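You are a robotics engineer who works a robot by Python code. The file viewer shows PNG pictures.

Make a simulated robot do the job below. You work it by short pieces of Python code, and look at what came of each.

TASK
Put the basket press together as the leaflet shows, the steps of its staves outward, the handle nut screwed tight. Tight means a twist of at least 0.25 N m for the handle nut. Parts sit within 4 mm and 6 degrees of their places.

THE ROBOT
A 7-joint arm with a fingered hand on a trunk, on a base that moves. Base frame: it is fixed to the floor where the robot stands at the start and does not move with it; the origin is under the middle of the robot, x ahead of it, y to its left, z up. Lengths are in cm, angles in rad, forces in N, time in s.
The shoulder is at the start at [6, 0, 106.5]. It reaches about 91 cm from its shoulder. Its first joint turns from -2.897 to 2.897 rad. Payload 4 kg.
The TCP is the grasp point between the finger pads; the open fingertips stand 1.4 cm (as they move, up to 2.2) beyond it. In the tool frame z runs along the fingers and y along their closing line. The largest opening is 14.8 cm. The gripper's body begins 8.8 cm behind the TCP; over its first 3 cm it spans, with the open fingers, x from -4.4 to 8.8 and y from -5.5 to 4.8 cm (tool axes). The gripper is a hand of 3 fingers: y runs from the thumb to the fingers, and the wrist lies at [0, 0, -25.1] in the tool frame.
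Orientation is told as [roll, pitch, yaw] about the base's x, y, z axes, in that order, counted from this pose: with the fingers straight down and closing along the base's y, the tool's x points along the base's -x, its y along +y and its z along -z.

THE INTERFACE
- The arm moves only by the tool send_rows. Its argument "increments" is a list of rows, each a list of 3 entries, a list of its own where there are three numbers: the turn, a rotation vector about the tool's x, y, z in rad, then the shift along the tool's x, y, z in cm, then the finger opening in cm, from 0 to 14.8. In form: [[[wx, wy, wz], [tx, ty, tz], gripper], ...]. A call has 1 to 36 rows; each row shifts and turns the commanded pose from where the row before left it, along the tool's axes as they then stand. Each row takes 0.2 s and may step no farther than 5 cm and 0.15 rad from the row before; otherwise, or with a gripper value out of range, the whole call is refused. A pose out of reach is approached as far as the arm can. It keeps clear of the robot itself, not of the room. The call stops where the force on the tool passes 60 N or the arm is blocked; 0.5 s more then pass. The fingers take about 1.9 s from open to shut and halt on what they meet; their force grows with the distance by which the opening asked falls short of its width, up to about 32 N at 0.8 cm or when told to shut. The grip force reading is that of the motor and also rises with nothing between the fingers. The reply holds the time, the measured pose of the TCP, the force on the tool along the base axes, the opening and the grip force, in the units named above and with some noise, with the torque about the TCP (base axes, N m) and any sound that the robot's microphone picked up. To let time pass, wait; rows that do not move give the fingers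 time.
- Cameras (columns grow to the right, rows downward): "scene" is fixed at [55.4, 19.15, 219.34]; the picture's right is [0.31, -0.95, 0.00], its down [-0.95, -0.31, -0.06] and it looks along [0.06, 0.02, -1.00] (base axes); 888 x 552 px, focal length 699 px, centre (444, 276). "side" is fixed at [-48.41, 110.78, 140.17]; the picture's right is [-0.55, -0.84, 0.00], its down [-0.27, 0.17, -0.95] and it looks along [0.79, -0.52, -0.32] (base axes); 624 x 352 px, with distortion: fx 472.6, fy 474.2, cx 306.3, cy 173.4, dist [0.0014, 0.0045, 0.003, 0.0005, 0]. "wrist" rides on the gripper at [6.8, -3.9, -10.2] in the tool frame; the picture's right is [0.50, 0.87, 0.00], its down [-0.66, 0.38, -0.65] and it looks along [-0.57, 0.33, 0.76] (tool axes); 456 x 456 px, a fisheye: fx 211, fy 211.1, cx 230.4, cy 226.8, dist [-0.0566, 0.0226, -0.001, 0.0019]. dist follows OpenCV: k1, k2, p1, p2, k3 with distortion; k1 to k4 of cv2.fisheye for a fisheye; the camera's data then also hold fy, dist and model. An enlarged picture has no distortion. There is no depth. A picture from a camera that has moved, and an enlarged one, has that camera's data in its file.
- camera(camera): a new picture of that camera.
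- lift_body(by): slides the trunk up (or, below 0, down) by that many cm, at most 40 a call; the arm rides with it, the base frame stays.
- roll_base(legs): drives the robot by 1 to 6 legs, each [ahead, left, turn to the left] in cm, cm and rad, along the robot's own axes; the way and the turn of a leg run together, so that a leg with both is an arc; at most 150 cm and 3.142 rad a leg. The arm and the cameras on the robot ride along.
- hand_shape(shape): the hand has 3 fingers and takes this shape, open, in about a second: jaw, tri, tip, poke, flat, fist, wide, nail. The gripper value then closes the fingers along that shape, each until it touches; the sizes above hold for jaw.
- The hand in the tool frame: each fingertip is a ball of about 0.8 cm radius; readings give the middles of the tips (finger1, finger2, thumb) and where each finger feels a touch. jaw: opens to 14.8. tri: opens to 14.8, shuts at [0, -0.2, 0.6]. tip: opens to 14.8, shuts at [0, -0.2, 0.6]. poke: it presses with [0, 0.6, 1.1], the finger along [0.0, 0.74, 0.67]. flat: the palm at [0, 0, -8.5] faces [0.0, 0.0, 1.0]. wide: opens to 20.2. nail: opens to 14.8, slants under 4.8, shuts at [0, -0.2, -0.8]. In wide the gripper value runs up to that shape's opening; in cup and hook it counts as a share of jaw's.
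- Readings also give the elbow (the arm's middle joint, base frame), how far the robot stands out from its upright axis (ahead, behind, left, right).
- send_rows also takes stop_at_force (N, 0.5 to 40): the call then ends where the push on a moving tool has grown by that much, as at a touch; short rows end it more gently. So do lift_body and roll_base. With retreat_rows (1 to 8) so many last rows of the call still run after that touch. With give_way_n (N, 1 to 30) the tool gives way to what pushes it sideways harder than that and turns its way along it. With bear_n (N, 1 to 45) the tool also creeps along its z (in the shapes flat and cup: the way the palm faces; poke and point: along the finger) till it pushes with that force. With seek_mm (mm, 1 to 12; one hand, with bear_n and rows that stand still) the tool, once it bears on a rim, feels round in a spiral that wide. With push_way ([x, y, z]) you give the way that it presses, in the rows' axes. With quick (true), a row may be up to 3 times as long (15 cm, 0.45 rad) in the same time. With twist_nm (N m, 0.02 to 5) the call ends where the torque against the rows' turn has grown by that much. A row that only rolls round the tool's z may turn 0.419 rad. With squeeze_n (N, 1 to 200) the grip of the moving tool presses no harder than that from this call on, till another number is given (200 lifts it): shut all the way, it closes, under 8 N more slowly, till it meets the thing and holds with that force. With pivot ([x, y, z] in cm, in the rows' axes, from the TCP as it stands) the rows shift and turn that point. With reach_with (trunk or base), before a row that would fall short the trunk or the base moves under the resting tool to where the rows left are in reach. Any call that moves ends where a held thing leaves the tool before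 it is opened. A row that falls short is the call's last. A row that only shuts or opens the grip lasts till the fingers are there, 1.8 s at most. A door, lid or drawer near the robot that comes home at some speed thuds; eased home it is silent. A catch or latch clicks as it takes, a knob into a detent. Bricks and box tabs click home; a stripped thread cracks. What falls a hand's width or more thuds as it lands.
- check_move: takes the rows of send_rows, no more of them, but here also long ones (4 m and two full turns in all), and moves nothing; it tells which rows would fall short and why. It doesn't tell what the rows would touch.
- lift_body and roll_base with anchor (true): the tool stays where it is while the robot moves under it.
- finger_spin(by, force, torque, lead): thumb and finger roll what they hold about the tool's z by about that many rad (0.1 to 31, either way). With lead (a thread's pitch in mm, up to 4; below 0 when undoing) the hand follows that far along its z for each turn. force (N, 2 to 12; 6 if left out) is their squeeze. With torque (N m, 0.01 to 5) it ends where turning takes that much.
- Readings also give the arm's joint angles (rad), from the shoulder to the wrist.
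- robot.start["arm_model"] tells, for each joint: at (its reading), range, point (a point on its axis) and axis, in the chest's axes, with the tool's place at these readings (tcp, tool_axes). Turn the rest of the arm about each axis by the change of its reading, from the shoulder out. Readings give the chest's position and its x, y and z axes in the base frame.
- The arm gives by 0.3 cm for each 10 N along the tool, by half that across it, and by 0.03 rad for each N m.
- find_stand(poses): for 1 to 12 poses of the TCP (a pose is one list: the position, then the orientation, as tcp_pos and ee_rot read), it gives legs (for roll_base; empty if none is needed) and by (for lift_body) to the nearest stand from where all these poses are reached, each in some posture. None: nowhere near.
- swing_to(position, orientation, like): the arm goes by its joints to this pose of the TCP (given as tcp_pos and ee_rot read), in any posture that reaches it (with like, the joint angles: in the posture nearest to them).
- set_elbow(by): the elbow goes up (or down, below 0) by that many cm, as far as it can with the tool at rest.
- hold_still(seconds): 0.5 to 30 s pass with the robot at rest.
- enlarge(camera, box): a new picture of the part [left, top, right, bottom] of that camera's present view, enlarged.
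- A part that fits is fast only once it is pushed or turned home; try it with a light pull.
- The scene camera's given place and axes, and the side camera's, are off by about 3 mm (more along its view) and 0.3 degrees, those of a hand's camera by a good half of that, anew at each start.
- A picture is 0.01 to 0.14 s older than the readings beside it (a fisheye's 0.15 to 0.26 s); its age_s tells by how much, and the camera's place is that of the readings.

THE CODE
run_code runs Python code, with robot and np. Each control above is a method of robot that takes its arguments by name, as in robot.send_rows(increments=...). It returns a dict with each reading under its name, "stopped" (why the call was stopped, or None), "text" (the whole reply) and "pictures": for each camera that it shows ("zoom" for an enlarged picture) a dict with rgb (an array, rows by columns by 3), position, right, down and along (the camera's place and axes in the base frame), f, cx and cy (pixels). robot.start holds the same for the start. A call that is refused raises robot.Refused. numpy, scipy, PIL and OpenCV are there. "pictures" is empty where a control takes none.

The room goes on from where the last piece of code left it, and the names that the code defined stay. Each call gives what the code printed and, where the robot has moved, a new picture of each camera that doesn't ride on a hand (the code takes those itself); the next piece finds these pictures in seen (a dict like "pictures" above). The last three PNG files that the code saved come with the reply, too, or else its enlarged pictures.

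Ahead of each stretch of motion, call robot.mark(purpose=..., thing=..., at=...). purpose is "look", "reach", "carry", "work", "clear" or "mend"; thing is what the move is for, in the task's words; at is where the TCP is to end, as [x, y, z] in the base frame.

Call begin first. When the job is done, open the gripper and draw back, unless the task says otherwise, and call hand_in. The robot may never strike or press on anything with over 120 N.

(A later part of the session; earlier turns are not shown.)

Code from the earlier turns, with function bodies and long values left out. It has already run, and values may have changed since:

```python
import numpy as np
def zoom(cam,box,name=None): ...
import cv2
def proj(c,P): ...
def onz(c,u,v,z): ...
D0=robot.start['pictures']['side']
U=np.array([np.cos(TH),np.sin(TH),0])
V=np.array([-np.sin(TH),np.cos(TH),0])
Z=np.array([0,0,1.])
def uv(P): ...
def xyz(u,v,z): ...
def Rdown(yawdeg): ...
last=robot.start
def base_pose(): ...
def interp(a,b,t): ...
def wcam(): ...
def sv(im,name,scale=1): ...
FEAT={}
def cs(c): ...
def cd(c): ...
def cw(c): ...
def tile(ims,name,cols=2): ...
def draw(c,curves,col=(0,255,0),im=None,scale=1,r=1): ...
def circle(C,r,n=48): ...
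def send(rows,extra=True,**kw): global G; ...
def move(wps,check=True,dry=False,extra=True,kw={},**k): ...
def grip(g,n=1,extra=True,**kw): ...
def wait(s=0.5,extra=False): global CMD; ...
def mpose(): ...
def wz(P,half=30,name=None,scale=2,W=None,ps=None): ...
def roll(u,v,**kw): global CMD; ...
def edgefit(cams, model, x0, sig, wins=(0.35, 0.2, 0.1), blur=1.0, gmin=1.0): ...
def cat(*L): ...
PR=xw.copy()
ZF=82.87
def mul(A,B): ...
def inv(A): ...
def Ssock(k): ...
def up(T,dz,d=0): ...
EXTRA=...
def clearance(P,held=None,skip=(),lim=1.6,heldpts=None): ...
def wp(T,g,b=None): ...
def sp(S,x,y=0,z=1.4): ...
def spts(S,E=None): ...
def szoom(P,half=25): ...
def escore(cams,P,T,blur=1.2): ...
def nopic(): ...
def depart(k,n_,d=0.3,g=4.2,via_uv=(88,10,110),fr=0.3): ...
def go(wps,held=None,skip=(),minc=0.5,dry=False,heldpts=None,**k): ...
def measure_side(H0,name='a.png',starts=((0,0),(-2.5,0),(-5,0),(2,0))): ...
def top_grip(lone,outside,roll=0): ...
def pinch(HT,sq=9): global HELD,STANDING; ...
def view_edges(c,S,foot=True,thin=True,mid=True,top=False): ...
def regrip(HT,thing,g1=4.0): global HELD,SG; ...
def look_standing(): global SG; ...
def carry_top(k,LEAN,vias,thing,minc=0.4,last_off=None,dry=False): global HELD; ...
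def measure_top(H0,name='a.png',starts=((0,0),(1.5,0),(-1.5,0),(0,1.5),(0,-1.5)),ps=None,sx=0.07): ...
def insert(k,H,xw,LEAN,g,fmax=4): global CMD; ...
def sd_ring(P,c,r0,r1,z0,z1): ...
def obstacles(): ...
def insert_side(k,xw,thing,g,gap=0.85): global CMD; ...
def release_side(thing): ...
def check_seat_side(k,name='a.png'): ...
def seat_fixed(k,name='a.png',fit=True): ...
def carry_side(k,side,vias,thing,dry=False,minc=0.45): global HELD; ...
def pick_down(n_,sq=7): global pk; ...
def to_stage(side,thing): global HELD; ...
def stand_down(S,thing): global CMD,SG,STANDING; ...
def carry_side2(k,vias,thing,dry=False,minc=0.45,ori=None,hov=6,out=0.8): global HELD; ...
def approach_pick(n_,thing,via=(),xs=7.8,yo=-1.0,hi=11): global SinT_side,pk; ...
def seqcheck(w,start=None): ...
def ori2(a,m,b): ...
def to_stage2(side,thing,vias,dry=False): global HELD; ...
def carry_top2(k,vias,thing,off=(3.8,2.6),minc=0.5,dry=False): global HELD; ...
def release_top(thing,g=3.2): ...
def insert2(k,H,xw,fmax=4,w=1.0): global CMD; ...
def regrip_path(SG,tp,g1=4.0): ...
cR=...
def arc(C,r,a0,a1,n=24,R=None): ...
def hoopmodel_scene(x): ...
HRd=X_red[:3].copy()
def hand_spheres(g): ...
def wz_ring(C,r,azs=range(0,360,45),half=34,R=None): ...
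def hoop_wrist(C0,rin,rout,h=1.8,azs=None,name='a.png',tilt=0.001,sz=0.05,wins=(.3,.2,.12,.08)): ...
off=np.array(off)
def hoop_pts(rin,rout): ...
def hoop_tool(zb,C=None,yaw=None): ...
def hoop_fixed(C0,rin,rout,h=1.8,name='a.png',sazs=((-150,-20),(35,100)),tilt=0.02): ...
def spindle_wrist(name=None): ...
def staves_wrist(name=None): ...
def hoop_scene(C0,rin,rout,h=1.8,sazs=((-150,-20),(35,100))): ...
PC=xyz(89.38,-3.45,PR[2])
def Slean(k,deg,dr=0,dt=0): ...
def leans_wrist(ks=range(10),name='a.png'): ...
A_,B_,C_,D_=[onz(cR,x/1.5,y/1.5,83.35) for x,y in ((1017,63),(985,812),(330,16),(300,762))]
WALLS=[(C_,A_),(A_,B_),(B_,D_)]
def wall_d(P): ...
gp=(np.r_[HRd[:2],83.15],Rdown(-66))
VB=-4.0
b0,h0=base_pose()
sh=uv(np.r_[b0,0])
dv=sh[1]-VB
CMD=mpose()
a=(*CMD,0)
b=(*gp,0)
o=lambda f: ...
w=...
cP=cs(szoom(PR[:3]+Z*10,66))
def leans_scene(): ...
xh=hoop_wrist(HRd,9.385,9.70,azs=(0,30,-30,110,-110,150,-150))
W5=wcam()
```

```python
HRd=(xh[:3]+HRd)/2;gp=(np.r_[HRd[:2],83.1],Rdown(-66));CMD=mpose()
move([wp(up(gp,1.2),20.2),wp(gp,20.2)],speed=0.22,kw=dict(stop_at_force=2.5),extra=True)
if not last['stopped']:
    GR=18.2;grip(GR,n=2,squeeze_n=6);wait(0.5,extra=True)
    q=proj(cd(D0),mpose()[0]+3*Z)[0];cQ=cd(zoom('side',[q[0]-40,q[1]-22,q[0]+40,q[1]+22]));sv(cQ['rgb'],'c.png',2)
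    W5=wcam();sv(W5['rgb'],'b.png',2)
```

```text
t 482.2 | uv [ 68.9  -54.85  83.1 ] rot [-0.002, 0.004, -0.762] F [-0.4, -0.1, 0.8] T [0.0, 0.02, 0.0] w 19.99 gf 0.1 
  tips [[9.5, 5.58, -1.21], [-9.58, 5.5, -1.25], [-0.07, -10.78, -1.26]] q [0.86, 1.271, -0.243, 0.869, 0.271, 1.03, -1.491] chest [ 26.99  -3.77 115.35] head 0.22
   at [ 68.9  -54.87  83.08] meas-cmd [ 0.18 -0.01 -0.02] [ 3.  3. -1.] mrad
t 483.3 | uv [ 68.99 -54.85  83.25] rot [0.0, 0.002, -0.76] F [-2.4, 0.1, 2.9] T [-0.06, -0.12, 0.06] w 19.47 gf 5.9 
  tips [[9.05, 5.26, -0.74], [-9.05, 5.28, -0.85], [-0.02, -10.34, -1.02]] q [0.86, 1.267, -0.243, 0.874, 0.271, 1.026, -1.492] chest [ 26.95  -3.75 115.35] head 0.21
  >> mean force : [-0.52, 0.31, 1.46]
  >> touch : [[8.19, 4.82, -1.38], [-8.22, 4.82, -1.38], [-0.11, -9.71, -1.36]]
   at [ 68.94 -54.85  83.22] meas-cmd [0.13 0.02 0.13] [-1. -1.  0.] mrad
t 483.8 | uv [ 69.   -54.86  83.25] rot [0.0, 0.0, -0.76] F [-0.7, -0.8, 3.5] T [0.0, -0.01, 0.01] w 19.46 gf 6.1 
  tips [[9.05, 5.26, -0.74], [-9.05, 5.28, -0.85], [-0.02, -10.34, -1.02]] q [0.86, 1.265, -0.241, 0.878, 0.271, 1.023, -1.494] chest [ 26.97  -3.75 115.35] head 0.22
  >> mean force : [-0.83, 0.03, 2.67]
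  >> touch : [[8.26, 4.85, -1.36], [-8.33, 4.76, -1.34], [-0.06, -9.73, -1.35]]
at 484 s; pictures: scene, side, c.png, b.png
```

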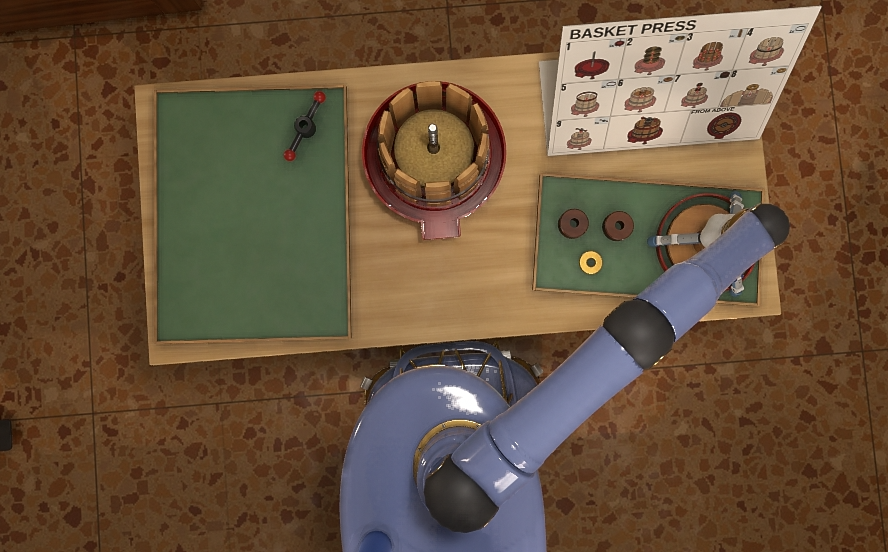

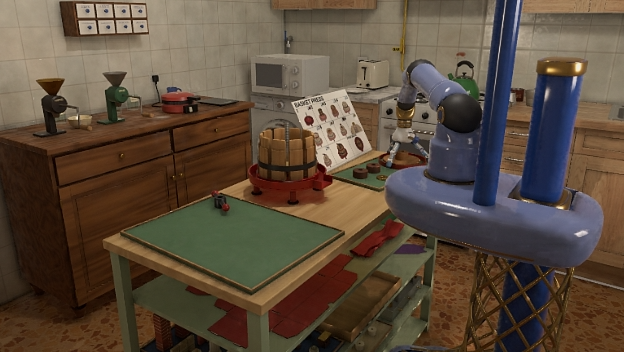

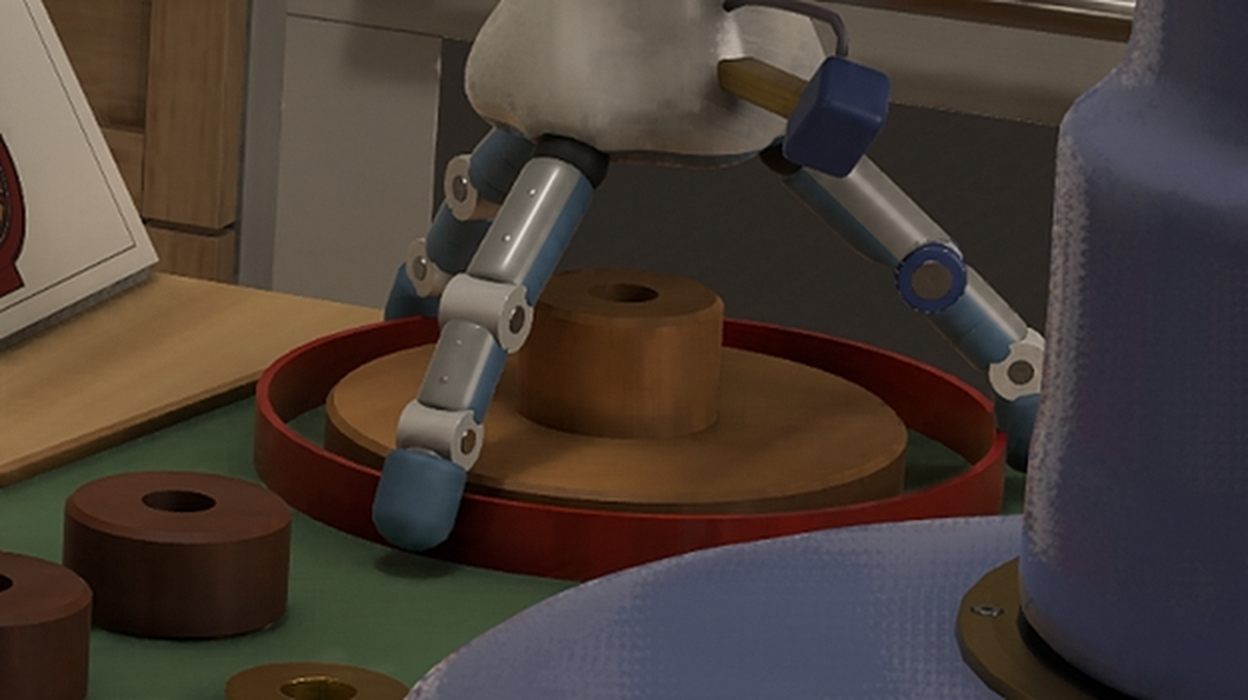

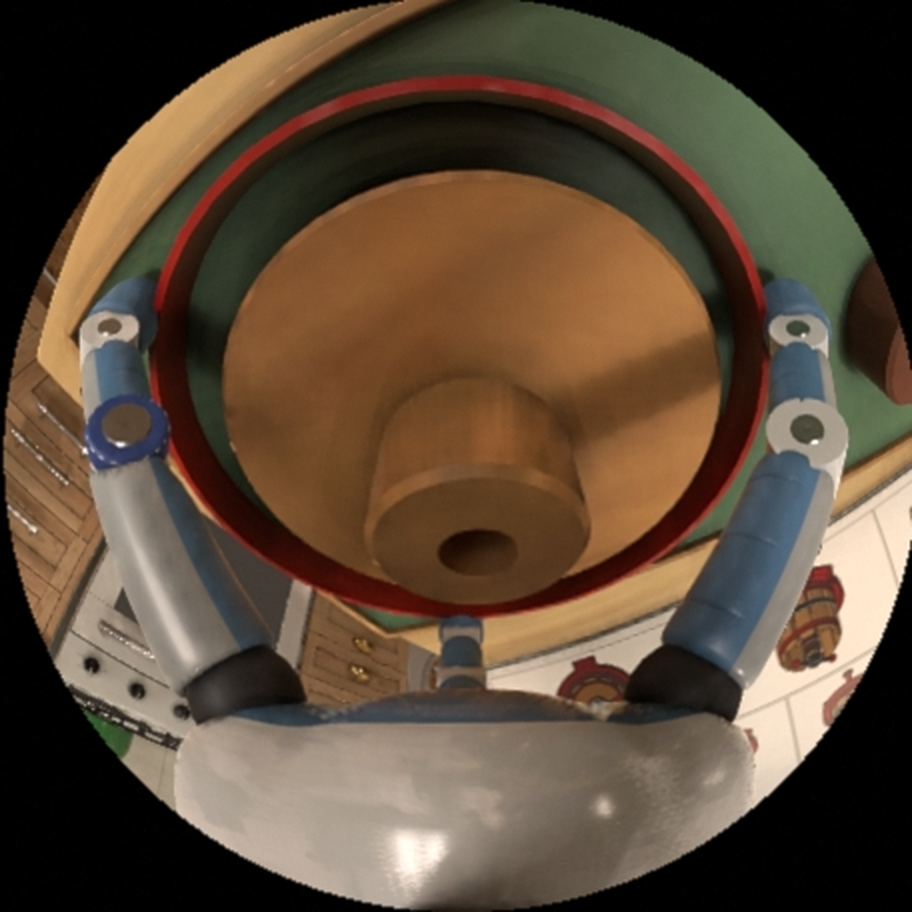

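```python
HELD_H=mul(inv(mpose()),(HRd,np.eye(3)));print(HELD_H[0]);EXTRA.pop('redhoop',None)
robot.mark(purpose='carry',thing='red hoop',at=(np.r_[PC[:2],100.2]).tolist())
CMD=mpose();move([wp(up(CMD,3.0),GR)],speed=0.3,extra=True)
wait(0.5,extra=True)
xh=hoop_wrist(mul(mpose(),HELD_H)[0],9.385,9.70,tilt=0.05,sz=0.5,azs=(0,25,-25,110,-110),name='a.png');print(mul(inv(mpose()),(xh[:3],np.eye(3)))[0])
q=proj(cd(D0),mpose()[0]+3*Z)[0];cQ=cd(zoom('side',[q[0]-40,q[1]-22,q[0]+40,q[1]+22]));sv(cQ['rgb'],'c.png',2)
```

```text
[ 0.08 -0.21 -1.44]
t 485.3 | uv [ 68.93 -54.89  85.3 ] rot [0.0, 0.002, -0.76] F [0.0, -0.3, -0.1] T [-0.01, 0.01, 0.0] w 17.78 gf 0.0 | STOP: stopped in row 5: the held thing left the tool; the commanded pose is now the measured one
  tips [[8.61, 5.05, -0.38], [-8.55, 4.84, -0.53], [0.01, -9.89, -0.49]] q [0.859, 1.223, -0.243, 0.894, 0.264, 1.051, -1.492] chest [ 26.99  -3.77 115.35] head 0.22
t 485.8 | uv [ 68.93 -54.9   85.31] rot [0.0, 0.002, -0.76] F [0.5, 0.3, -0.2] T [0.01, 0.01, -0.01] w 18.0 gf 0.1 
  tips [[8.57, 4.95, -0.53], [-8.55, 4.84, -0.53], [0.01, -9.89, -0.49]] q [0.859, 1.222, -0.243, 0.894, 0.264, 1.051, -1.492] chest [ 26.99  -3.77 115.35] head 0.22
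  >> mean force : [-0.03, -0.2, -0.09]
   hoop top centre [ 68.64 -55.52  86.66] tilt deg (about u,v) [3.14 0.23] 0.034 106
[-0.42 -0.47 -1.29]
at 486 s; pictures: scene, side, a.png, c.png
```

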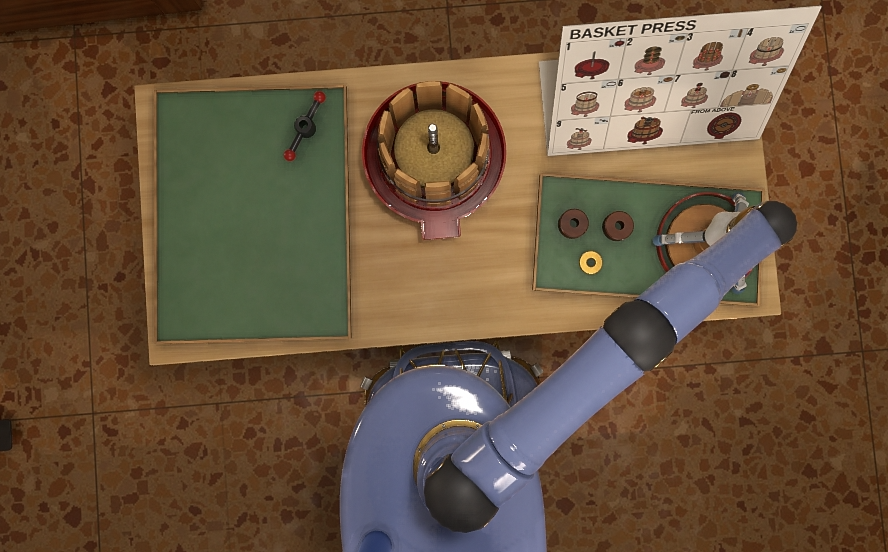

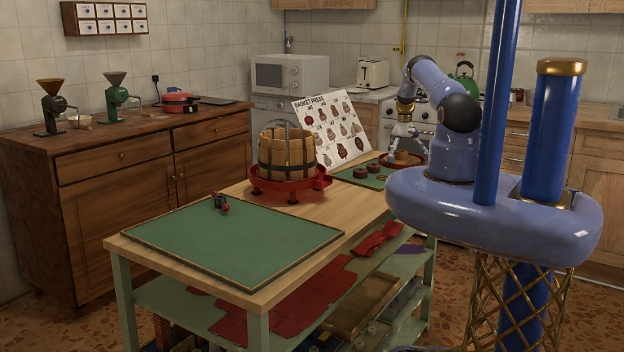

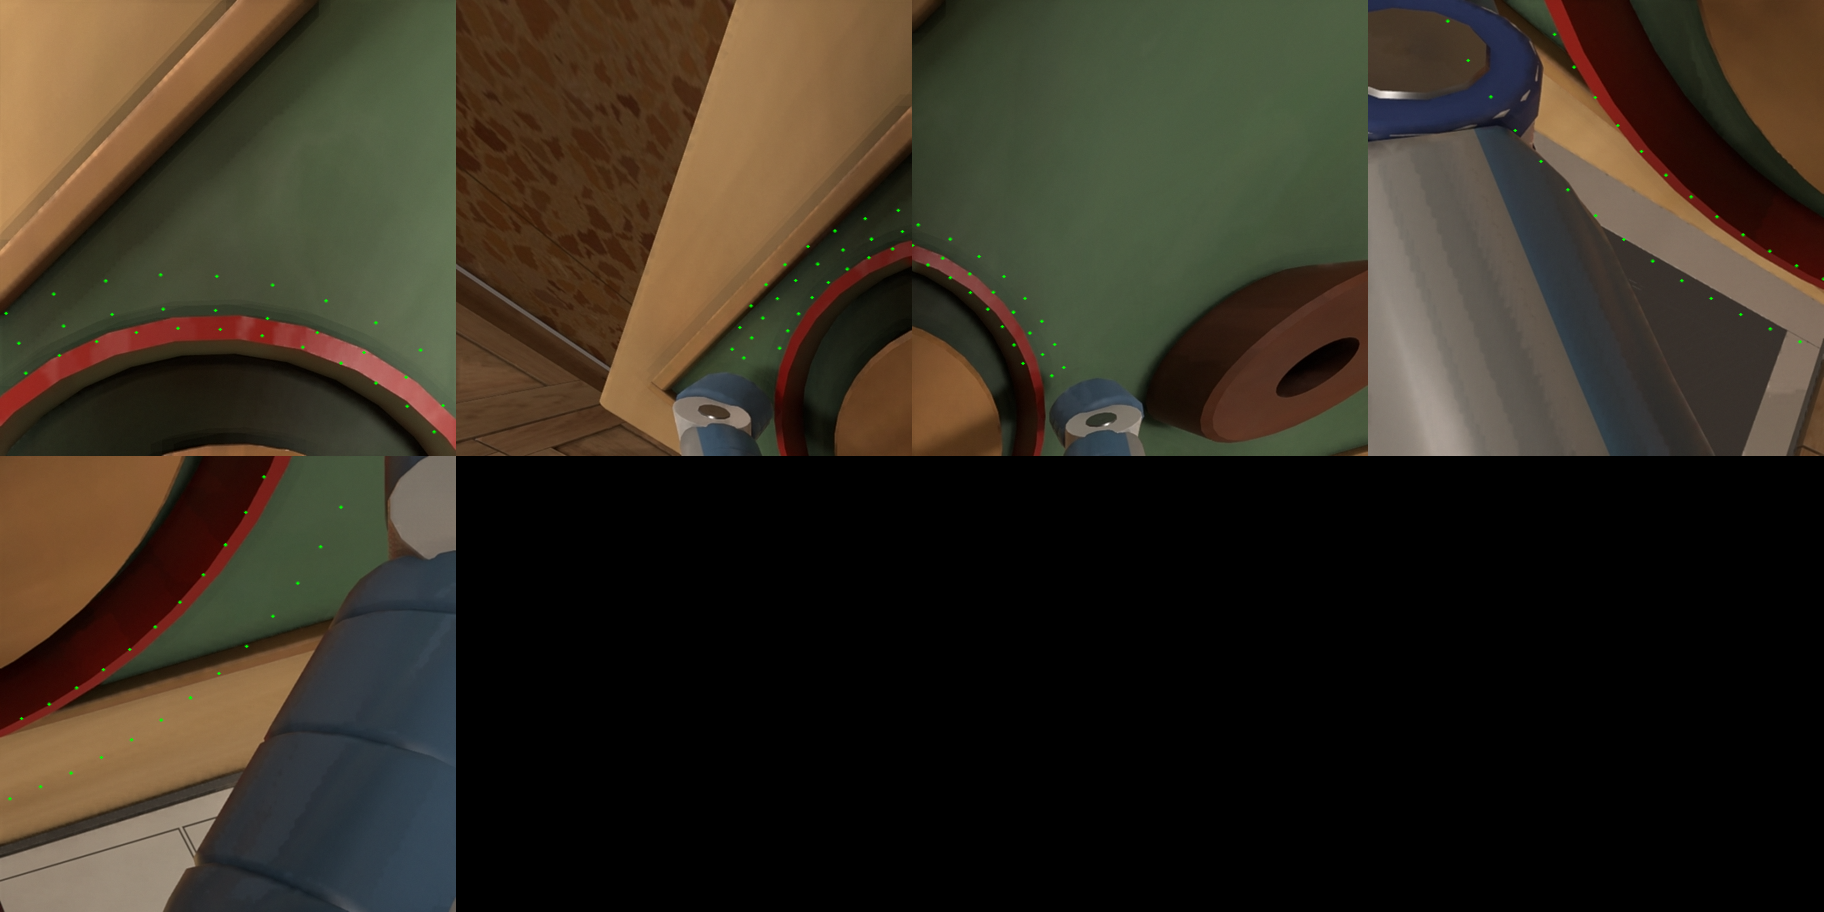

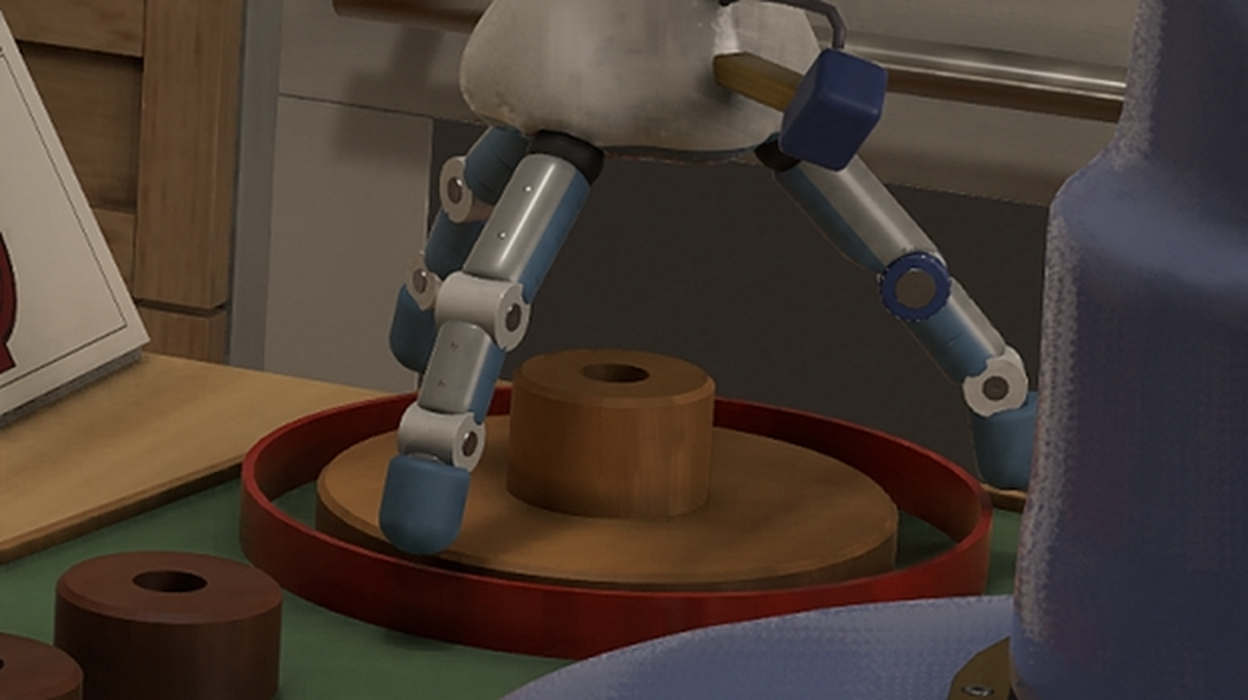

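```python
xh=hoop_wrist(HRd,9.385,9.70,azs=(0,30,-30,110,-110,150,-150),name=None)
def platemodel(x,cam):
    C=np.r_[x[:2],x[2]];d=uv(cam-C);a=np.degrees(np.arctan2(d[1],d[0]));H=np.r_[x[:2],x[5]]
    return cat(arc(C,x[3]-x[4],a-100,a+100,40),arc(C,x[3]-x[4],a+130,a+230,20),arc(C-x[4]*Z,x[3],a-70,a+70,30),arc(H,x[7],0,350,30),arc(H,x[6]-x[4],0,350,30),arc(H-x[4]*Z,x[6],a-70,a+70,14),arc(C,x[6],a-60,a+60,14))
x0=np.r_[xyz(69,-55,84.45),7.55,0.2,87.85,2.62,0.92]
mR=lambda x:cat(platemodel(x,cR['position']),arc(np.r_[x[:2],ZF],x[3],30,110,20))
x0[:2]=FEAT['hub'][:2]
xp,e,n=edgefit([cR],mR,x0,[1,1,.5,.3,.1,.5,.2,.1],wins=(.25,.15,.1,.06));print(uv(xp[:3]),xp[3:].round(3).tolist(),e,n)
sv(draw(cR,[mR(xp)[0]],r=1.2,scale=1.5),'a.png',1)
ps=mpose();cam=ps[0]+ps[1]@[6.8,-3.9,-10.2];Zs=[cw(wz(np.r_[xp[:2],86],105,ps=ps))]
xq,e,n=edgefit(Zs,lambda x:platemodel(x,cam),xp,[1,1,.2,.05,.03,.2,.05,.02],wins=(.25,.15,.1,.06));print(uv(xq[:3]),xq[3:].round(3).tolist(),e,n)
sv(draw(Zs[0],[platemodel(xq,cam)[0]],r=1.2,scale=2),'b.png',1)
```

```text
hoop top centre [ 68.68 -54.89  84.65] tilt deg (about u,v) [-0.62 -1.51] 0.017 178
[ 68.97 -54.56  84.26] [7.491, 0.003, 87.453, 2.555, 0.917] 0.008 198
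[ 69.01 -54.53  84.49] [7.492, 0.004, 87.673, 2.595, 0.874] 0.007 154
at 486 s; pictures: a.png, b.png
```

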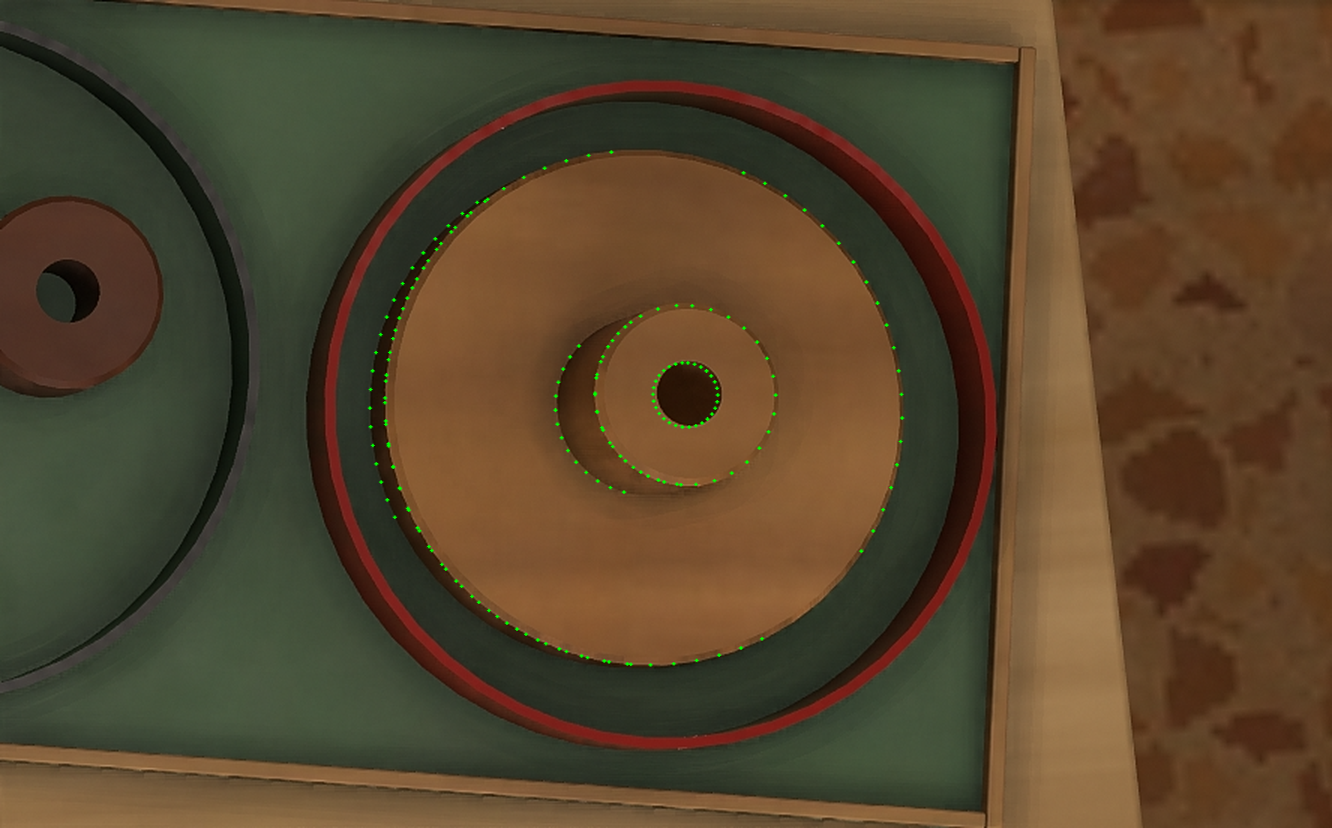

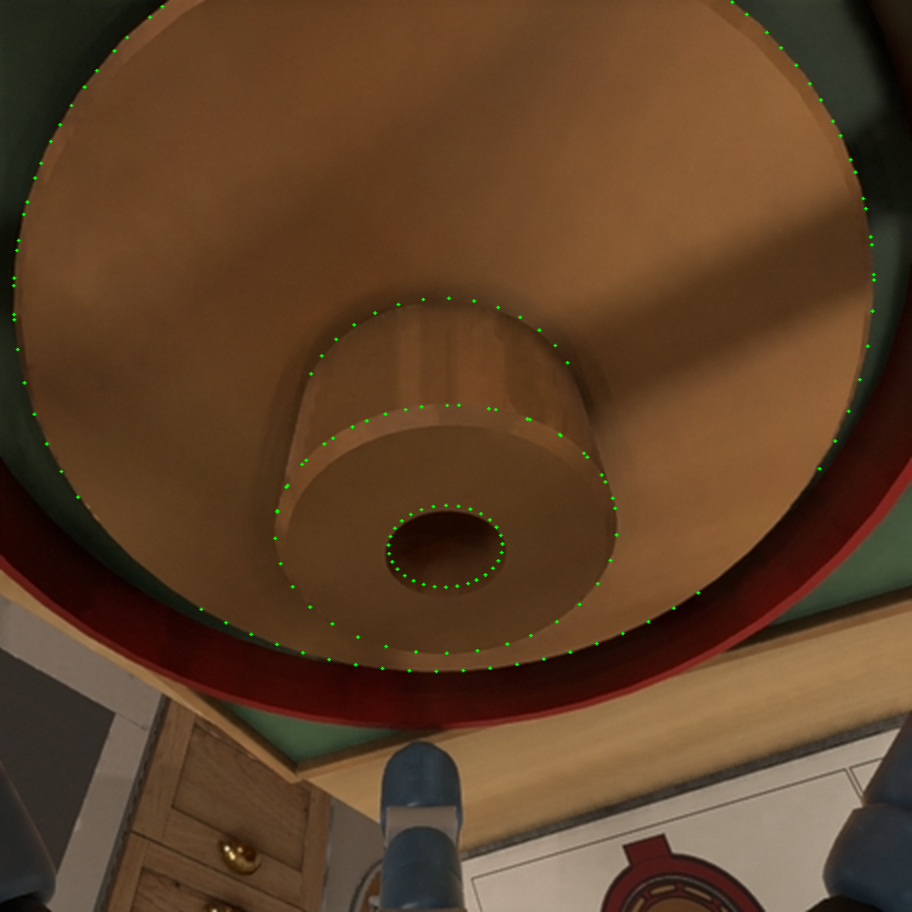

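```python
def hoop_wrist_multi(C0,rin,rout,starts,azs=(0,30,-30,110,-110,150,-150),name='a.png',h=1.8):
    ps=mpose();cam=ps[0]+ps[1]@[6.8,-3.9,-10.2];d=uv(cam-C0);ac=np.degrees(np.arctan2(d[1],d[0]))
    def m(x):
        C=x[:3];B=C-h*Z
        return cat(arc(C,rin,ac-45,ac+45,20),arc(C,rout,ac-45,ac+45,20),*[arc(K,r_,ac+s*78,ac+s*168,20) for s in (1,-1) for K,r_ in ((C,rin),(C,rout))])
    Zs=wz_ring(C0-0.9*Z,rin,[ac+t for t in azs],half=42);best=[]
    for du,dv in starts:
        x,e,n=edgefit(Zs,m,C0+du*U+dv*V,[1,1,.03],wins=(.2,.12,.08));best.append((escore(Zs,*m(x)),x,e))
    best.sort(key=lambda b:-b[0]);print([(round(b[0],1),uv(b[1]).round(2).tolist()) for b in best[:4]])
    x=best[0][1]
    if name: tile([draw(z_,[m(x)[0]]) for z_ in Zs],name,4)
    return x
xh=hoop_wrist_multi(HRd,9.385,9.70,[(a,b) for a in (-.3,0,.3) for b in (-.3,0,.3)])
cR2=cs(szoom(xyz(68.7,-55.3,84),62));sv(draw(cR2,[circle(xh,9.385,60),circle(xh,9.70,60)],r=1.2,scale=1.5),'b.png',1)
```

```text
[(np.float64(15.0), [69.01, -55.04, 84.64]), (np.float64(15.0), [69.01, -55.04, 84.64]), (np.float64(10.7), [68.89, -54.96, 84.7]), (np.float64(9.2), [68.75, -55.18, 84.62])]
at 486 s; pictures: a.png, b.png
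```

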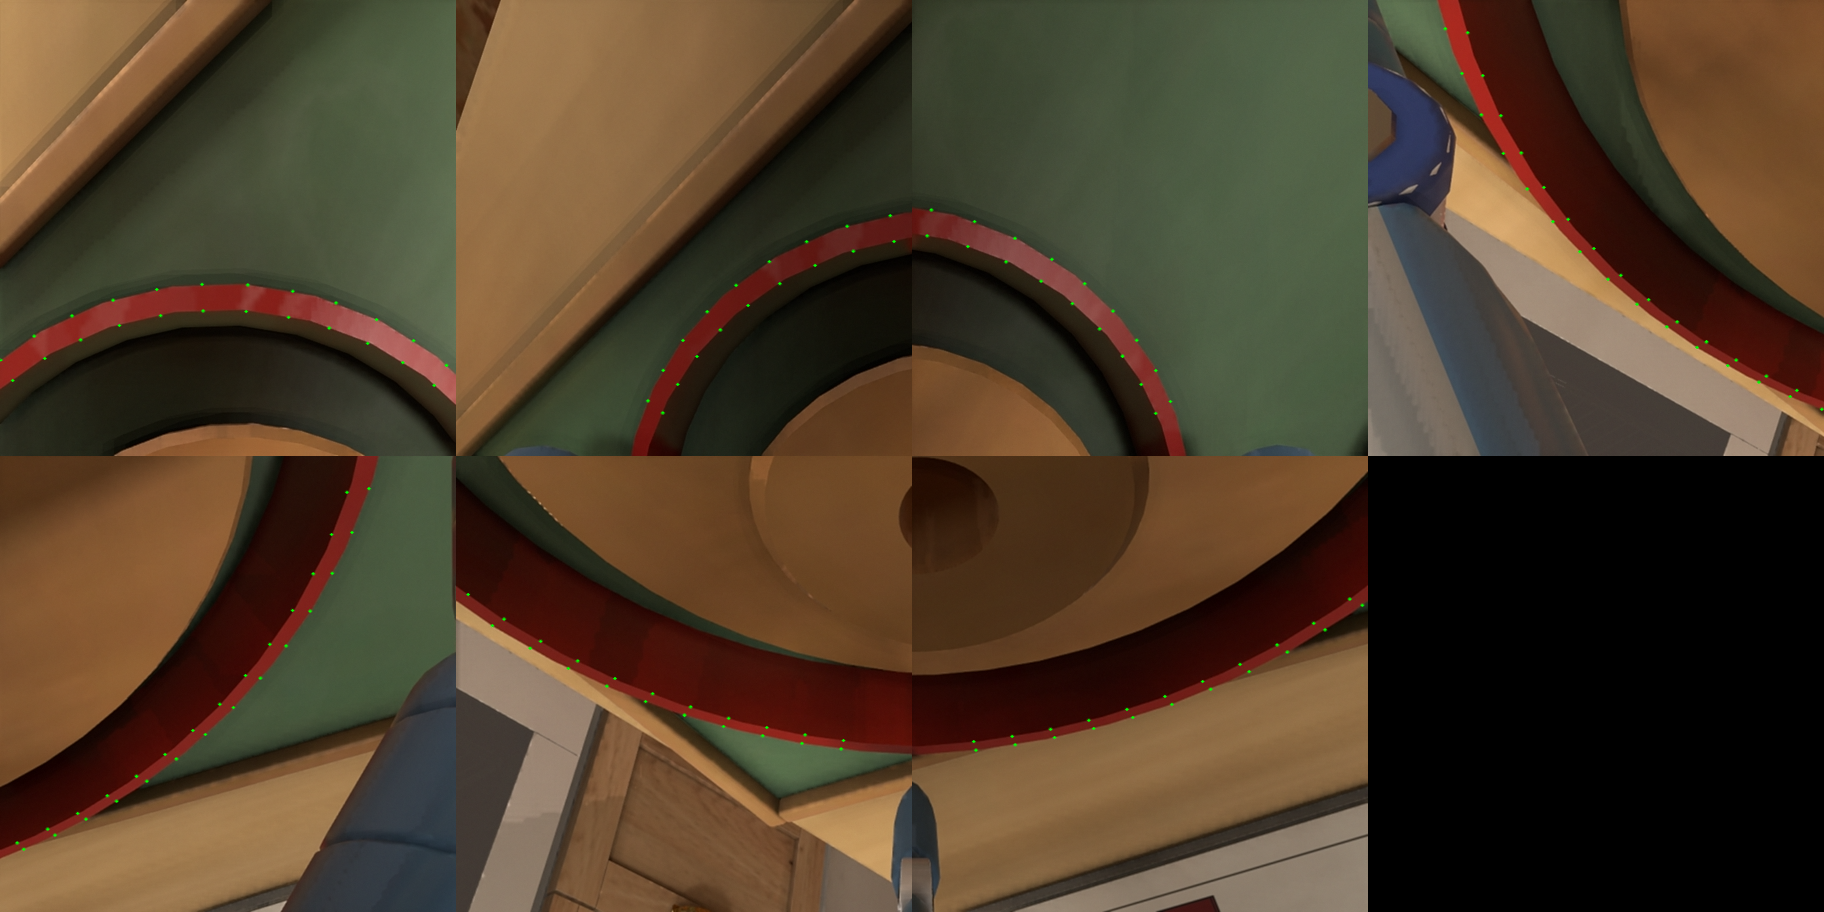

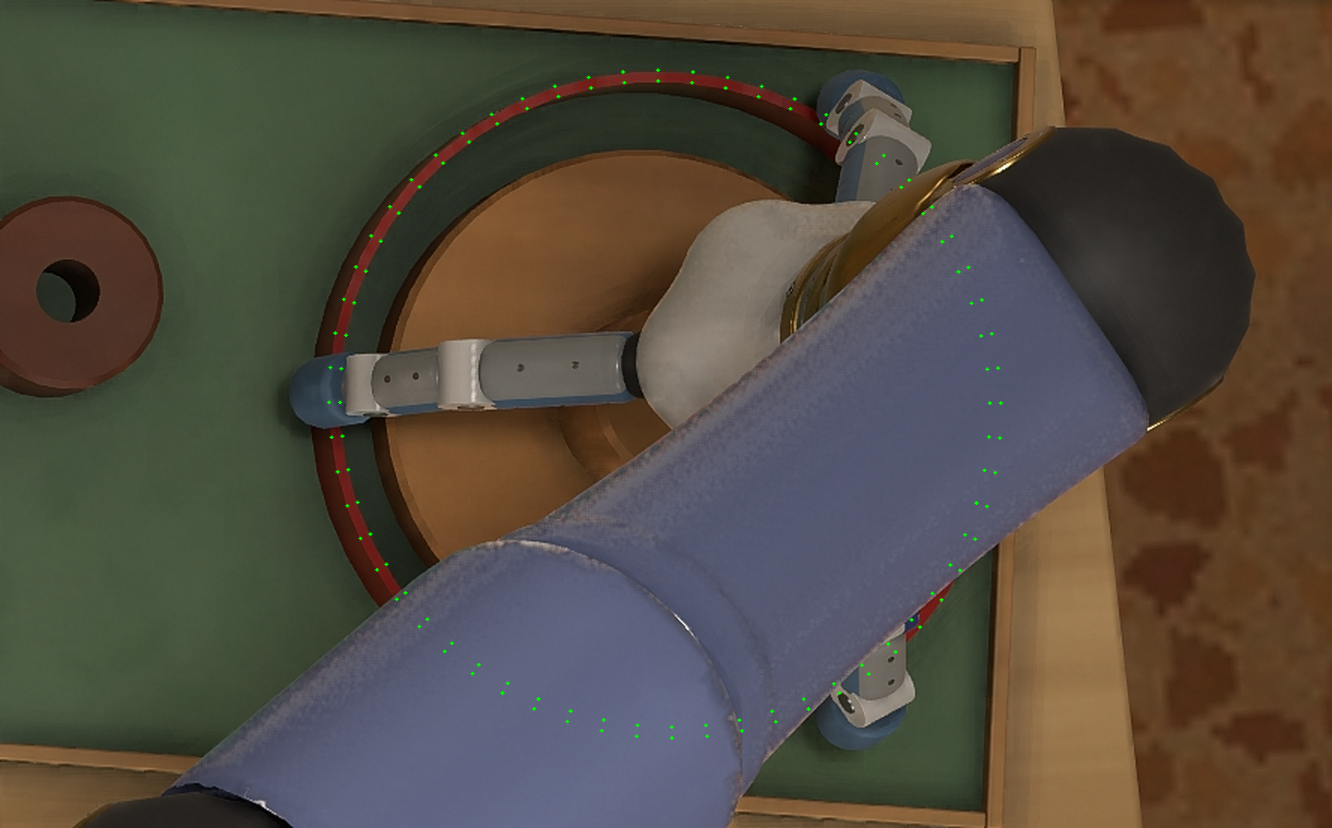

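```python
HRd=xh.copy();PL=xyz(68.99,-54.55,84.6);R2=Rdown(-120)
robot.mark(purpose='mend',thing='red hoop',at=np.r_[PL[:2],84.55].tolist())
CMD=mpose();a=(*CMD,0);b=(np.r_[PL[:2],86.9],R2,0)
move([(np.r_[PL[:2],86.7],interp(a,b,0.35)[1],16.6),(np.r_[PL[:2],86.9],interp(a,b,0.95)[1],14.8),(np.r_[PL[:2],86.35],R2,14.8)],speed=0.7,extra=True)
wait(0.5)
xh=hoop_wrist_multi(HRd,9.385,9.70,[(0,0),(.15,0),(-.15,0),(0,.15),(0,-.15)],name=None)
print(uv(mpose()[0]),'hoop in hand',uv(xh-mpose()[0]))
```

```text
t 488.6 | uv [ 69.08 -54.54  86.48] rot [-0.001, -0.001, -1.701] F [0.9, -0.4, -0.1] T [0.03, 0.01, -0.05] w 14.71 gf 0.0 
  tips [[7.09, 4.1, 0.54], [-6.97, 4.09, 0.62], [0.08, -8.2, 0.62]] q [0.784, 1.211, -0.398, 0.927, 0.426, 1.07, -0.618] chest [ 26.99  -3.77 115.35] head 0.22
   at [ 69.06 -54.53  86.42] meas-cmd [0.07 0.02 0.07] [-2.  1.  1.] mrad
t 489.1 | uv [ 69.06 -54.55  86.48] rot [-0.001, -0.001, -1.699] F [-0.1, -1.0, -0.5] T [-0.02, 0.02, 0.05] w 14.72 gf 0.0 
  >> mean force : [0.07, 0.11, -0.08]
[(np.float64(14.3), [69.1, -55.07, 84.72]), (np.float64(14.3), [69.1, -55.07, 84.72]), (np.float64(14.3), [69.1, -55.07, 84.72]), (np.float64(14.3), [69.1, -55.07, 84.72])]
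[ 69.05 -54.53  86.41] hoop in hand [ 0.05 -0.54 -1.69]
at 489 s; pictures: scene, side, 1425_zoom.png, 1426_zoom.png, 1427_zoom.png
```

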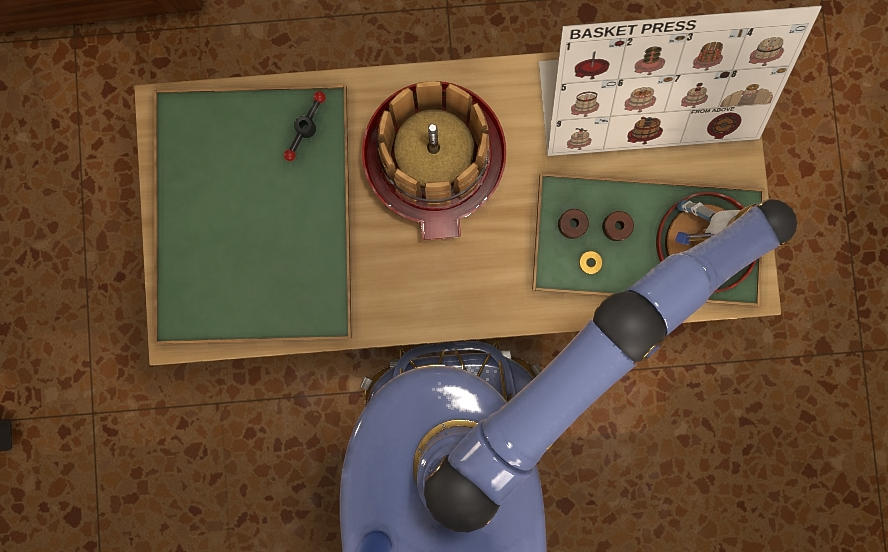

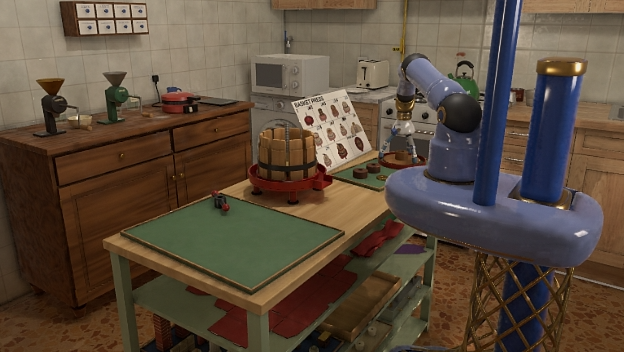

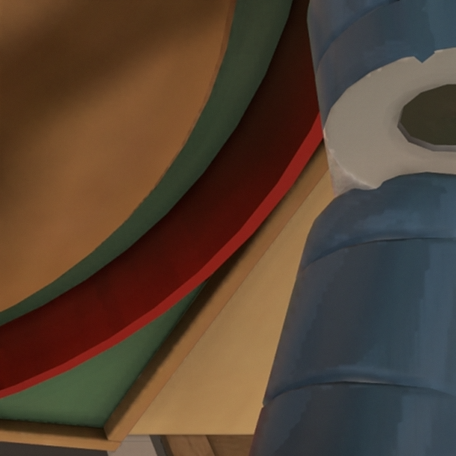

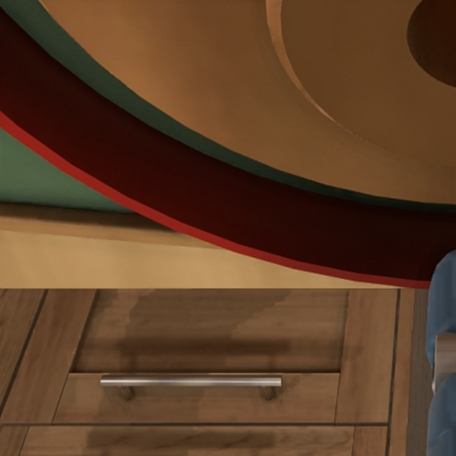

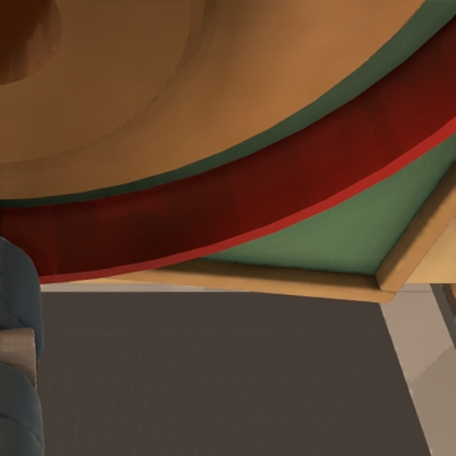

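```python
CMD=mpose()
send([[[0,0,0],[0,0,0.35],14.8],[[0,0,0],[0,0,0.35],14.8],[[0,0,0],[0,0,0.15],15.3],[[0,0,0],[0,0,0.15],15.8]],stop_at_force=2.5,extra=True)
wait(0.5,extra=True)
xh=hoop_wrist_multi(xh,9.385,9.70,[(0,0),(0,.25),(0,.5),(.15,.4),(-.15,.4)],name=None)
print(uv(mpose()[0]),'hoop in hand',uv(xh-mpose()[0]))
W5=wcam();sv(W5['rgb'],'b.png',2)
```

```text
t 490.4 | uv [ 68.99 -54.54  85.43] rot [-0.001, -0.001, -1.699] F [-0.4, 0.1, -0.4] T [0.01, 0.01, 0.02] w 15.38 gf 0.2 
  tips [[7.39, 4.33, 0.43], [-7.5, 4.36, 0.36], [-0.04, -8.7, 0.34]] q [0.787, 1.23, -0.394, 0.918, 0.426, 1.059, -0.62] chest [ 26.99  -3.78 115.35] head 0.22
  >> touch : [[8.28, 4.17, 0.79], None, [0.53, -9.38, 0.8]]
   at [ 69.05 -54.53  85.38] meas-cmd [ 0.    0.   -0.04] [1. 1. 1.] mrad
t 491.1 | uv [ 68.98 -54.52  85.43] rot [-0.001, -0.001, -1.699] F [-0.3, 0.0, -0.7] T [-0.02, 0.03, -0.01] w 15.83 gf 0.1 
  tips [[7.47, 4.33, 0.28], [-7.46, 4.43, 0.35], [-0.04, -8.7, 0.34]] q [0.787, 1.229, -0.394, 0.92, 0.426, 1.059, -0.62] chest [ 26.98  -3.78 115.35] head 0.22
  >> mean force : [-0.11, -0.42, -0.37]
  >> touch : [[8.4, 4.31, 0.83], [-7.92, 5.06, 0.93], [0.57, -9.39, 0.85]]
[(np.float64(14.6), [69.07, -54.52, 84.6]), (np.float64(14.6), [69.08, -54.52, 84.6]), (np.float64(13.2), [69.08, -54.82, 84.47]), (np.float64(10.8), [69.13, -54.87, 84.6])]
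[ 69.04 -54.52  85.38] hoop in hand [ 0.03  0.   -0.78]
at 491 s; pictures: scene, side, b.png
```

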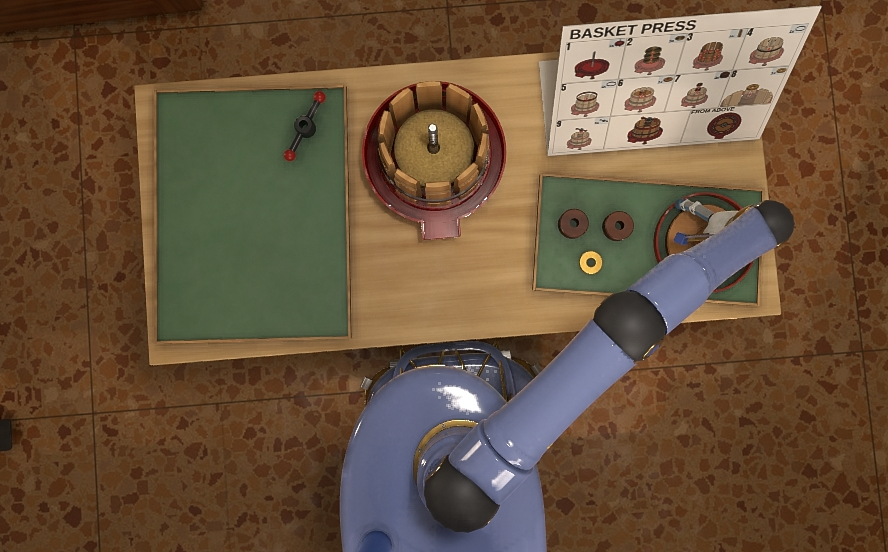

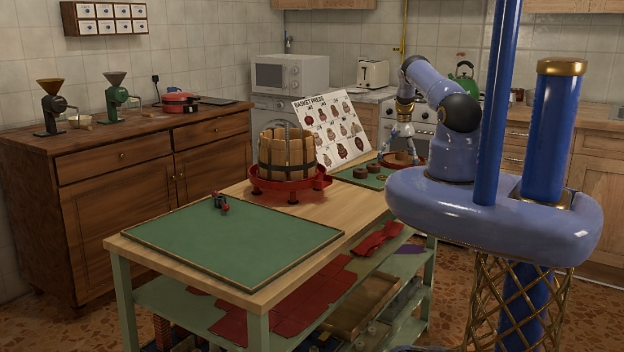

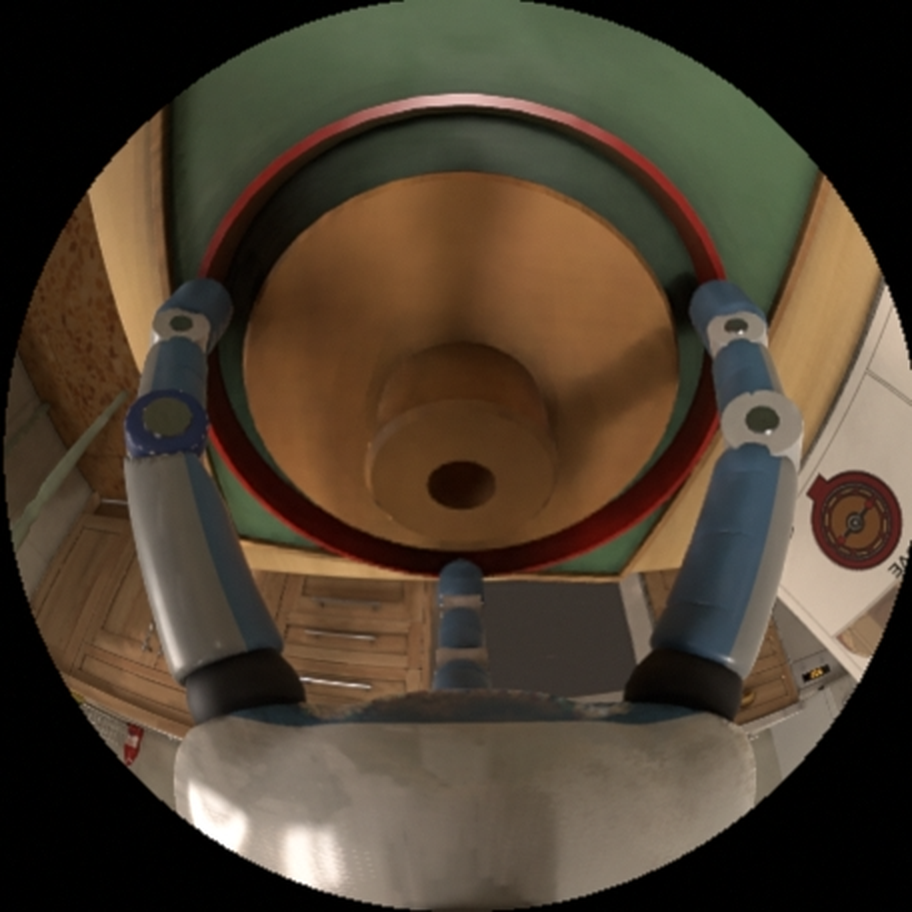

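```python
HRd=np.r_[xh[:2],84.65];CMD=mpose()
send([[[0,0,0],[0,0,0.0],15.2],[[0,0,0],[0,0,0.3],15.2],[[0,0,0],[0,0,0.3],15.2],[[0,0,0],[0,0,0.28],15.2]],stop_at_force=3,extra=True)
if not last['stopped']:
    GR=16.25;send([[[0,0,0],[0,0,0],g_] for g_ in (GR,GR,GR)],extra=True)
    HELD_H=mul(inv(mpose()),(HRd,np.eye(3)));print(HELD_H[0])
```

```text
t 492.9 | uv [ 69.03 -54.36  84.41] rot [-0.001, -0.001, -1.699] F [0.0, -0.5, 0.4] T [0.0, 0.02, 0.0] w 14.98 gf 0.0 
  tips [[7.24, 4.12, 0.53], [-7.35, 4.2, 0.54], [0.1, -8.43, 0.53]] q [0.789, 1.244, -0.389, 0.922, 0.428, 1.042, -0.621] chest [ 26.99  -3.77 115.35] head 0.22
   at [ 69.03 -54.39  84.45] meas-cmd [-0.01  0.13 -0.05] [-1. -1. -1.] mrad
t 494.6 | uv [ 69.03 -54.42  84.37] rot [0.001, -0.002, -1.699] F [0.3, 0.2, -0.6] T [-0.01, -0.08, -0.02] w 15.93 gf 0.1 
  tips [[7.49, 4.3, 0.29], [-7.52, 4.29, 0.34], [-0.02, -8.69, 0.28]] q [0.789, 1.243, -0.389, 0.923, 0.429, 1.038, -0.621] chest [ 26.99  -3.77 115.35] head 0.22
  >> mean force : [0.13, -0.09, -0.46]
  >> touch : [[8.45, 4.27, 0.11], [-8.06, 4.68, 0.27], [0.59, -9.38, 0.14]]
   at [ 69.05 -54.45  84.4 ] meas-cmd [ 0.01  0.01 -0.07] [-2. -2.  0.] mrad
[-0.05  0.06 -0.25]
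at 495 s; pictures: scene, side
```

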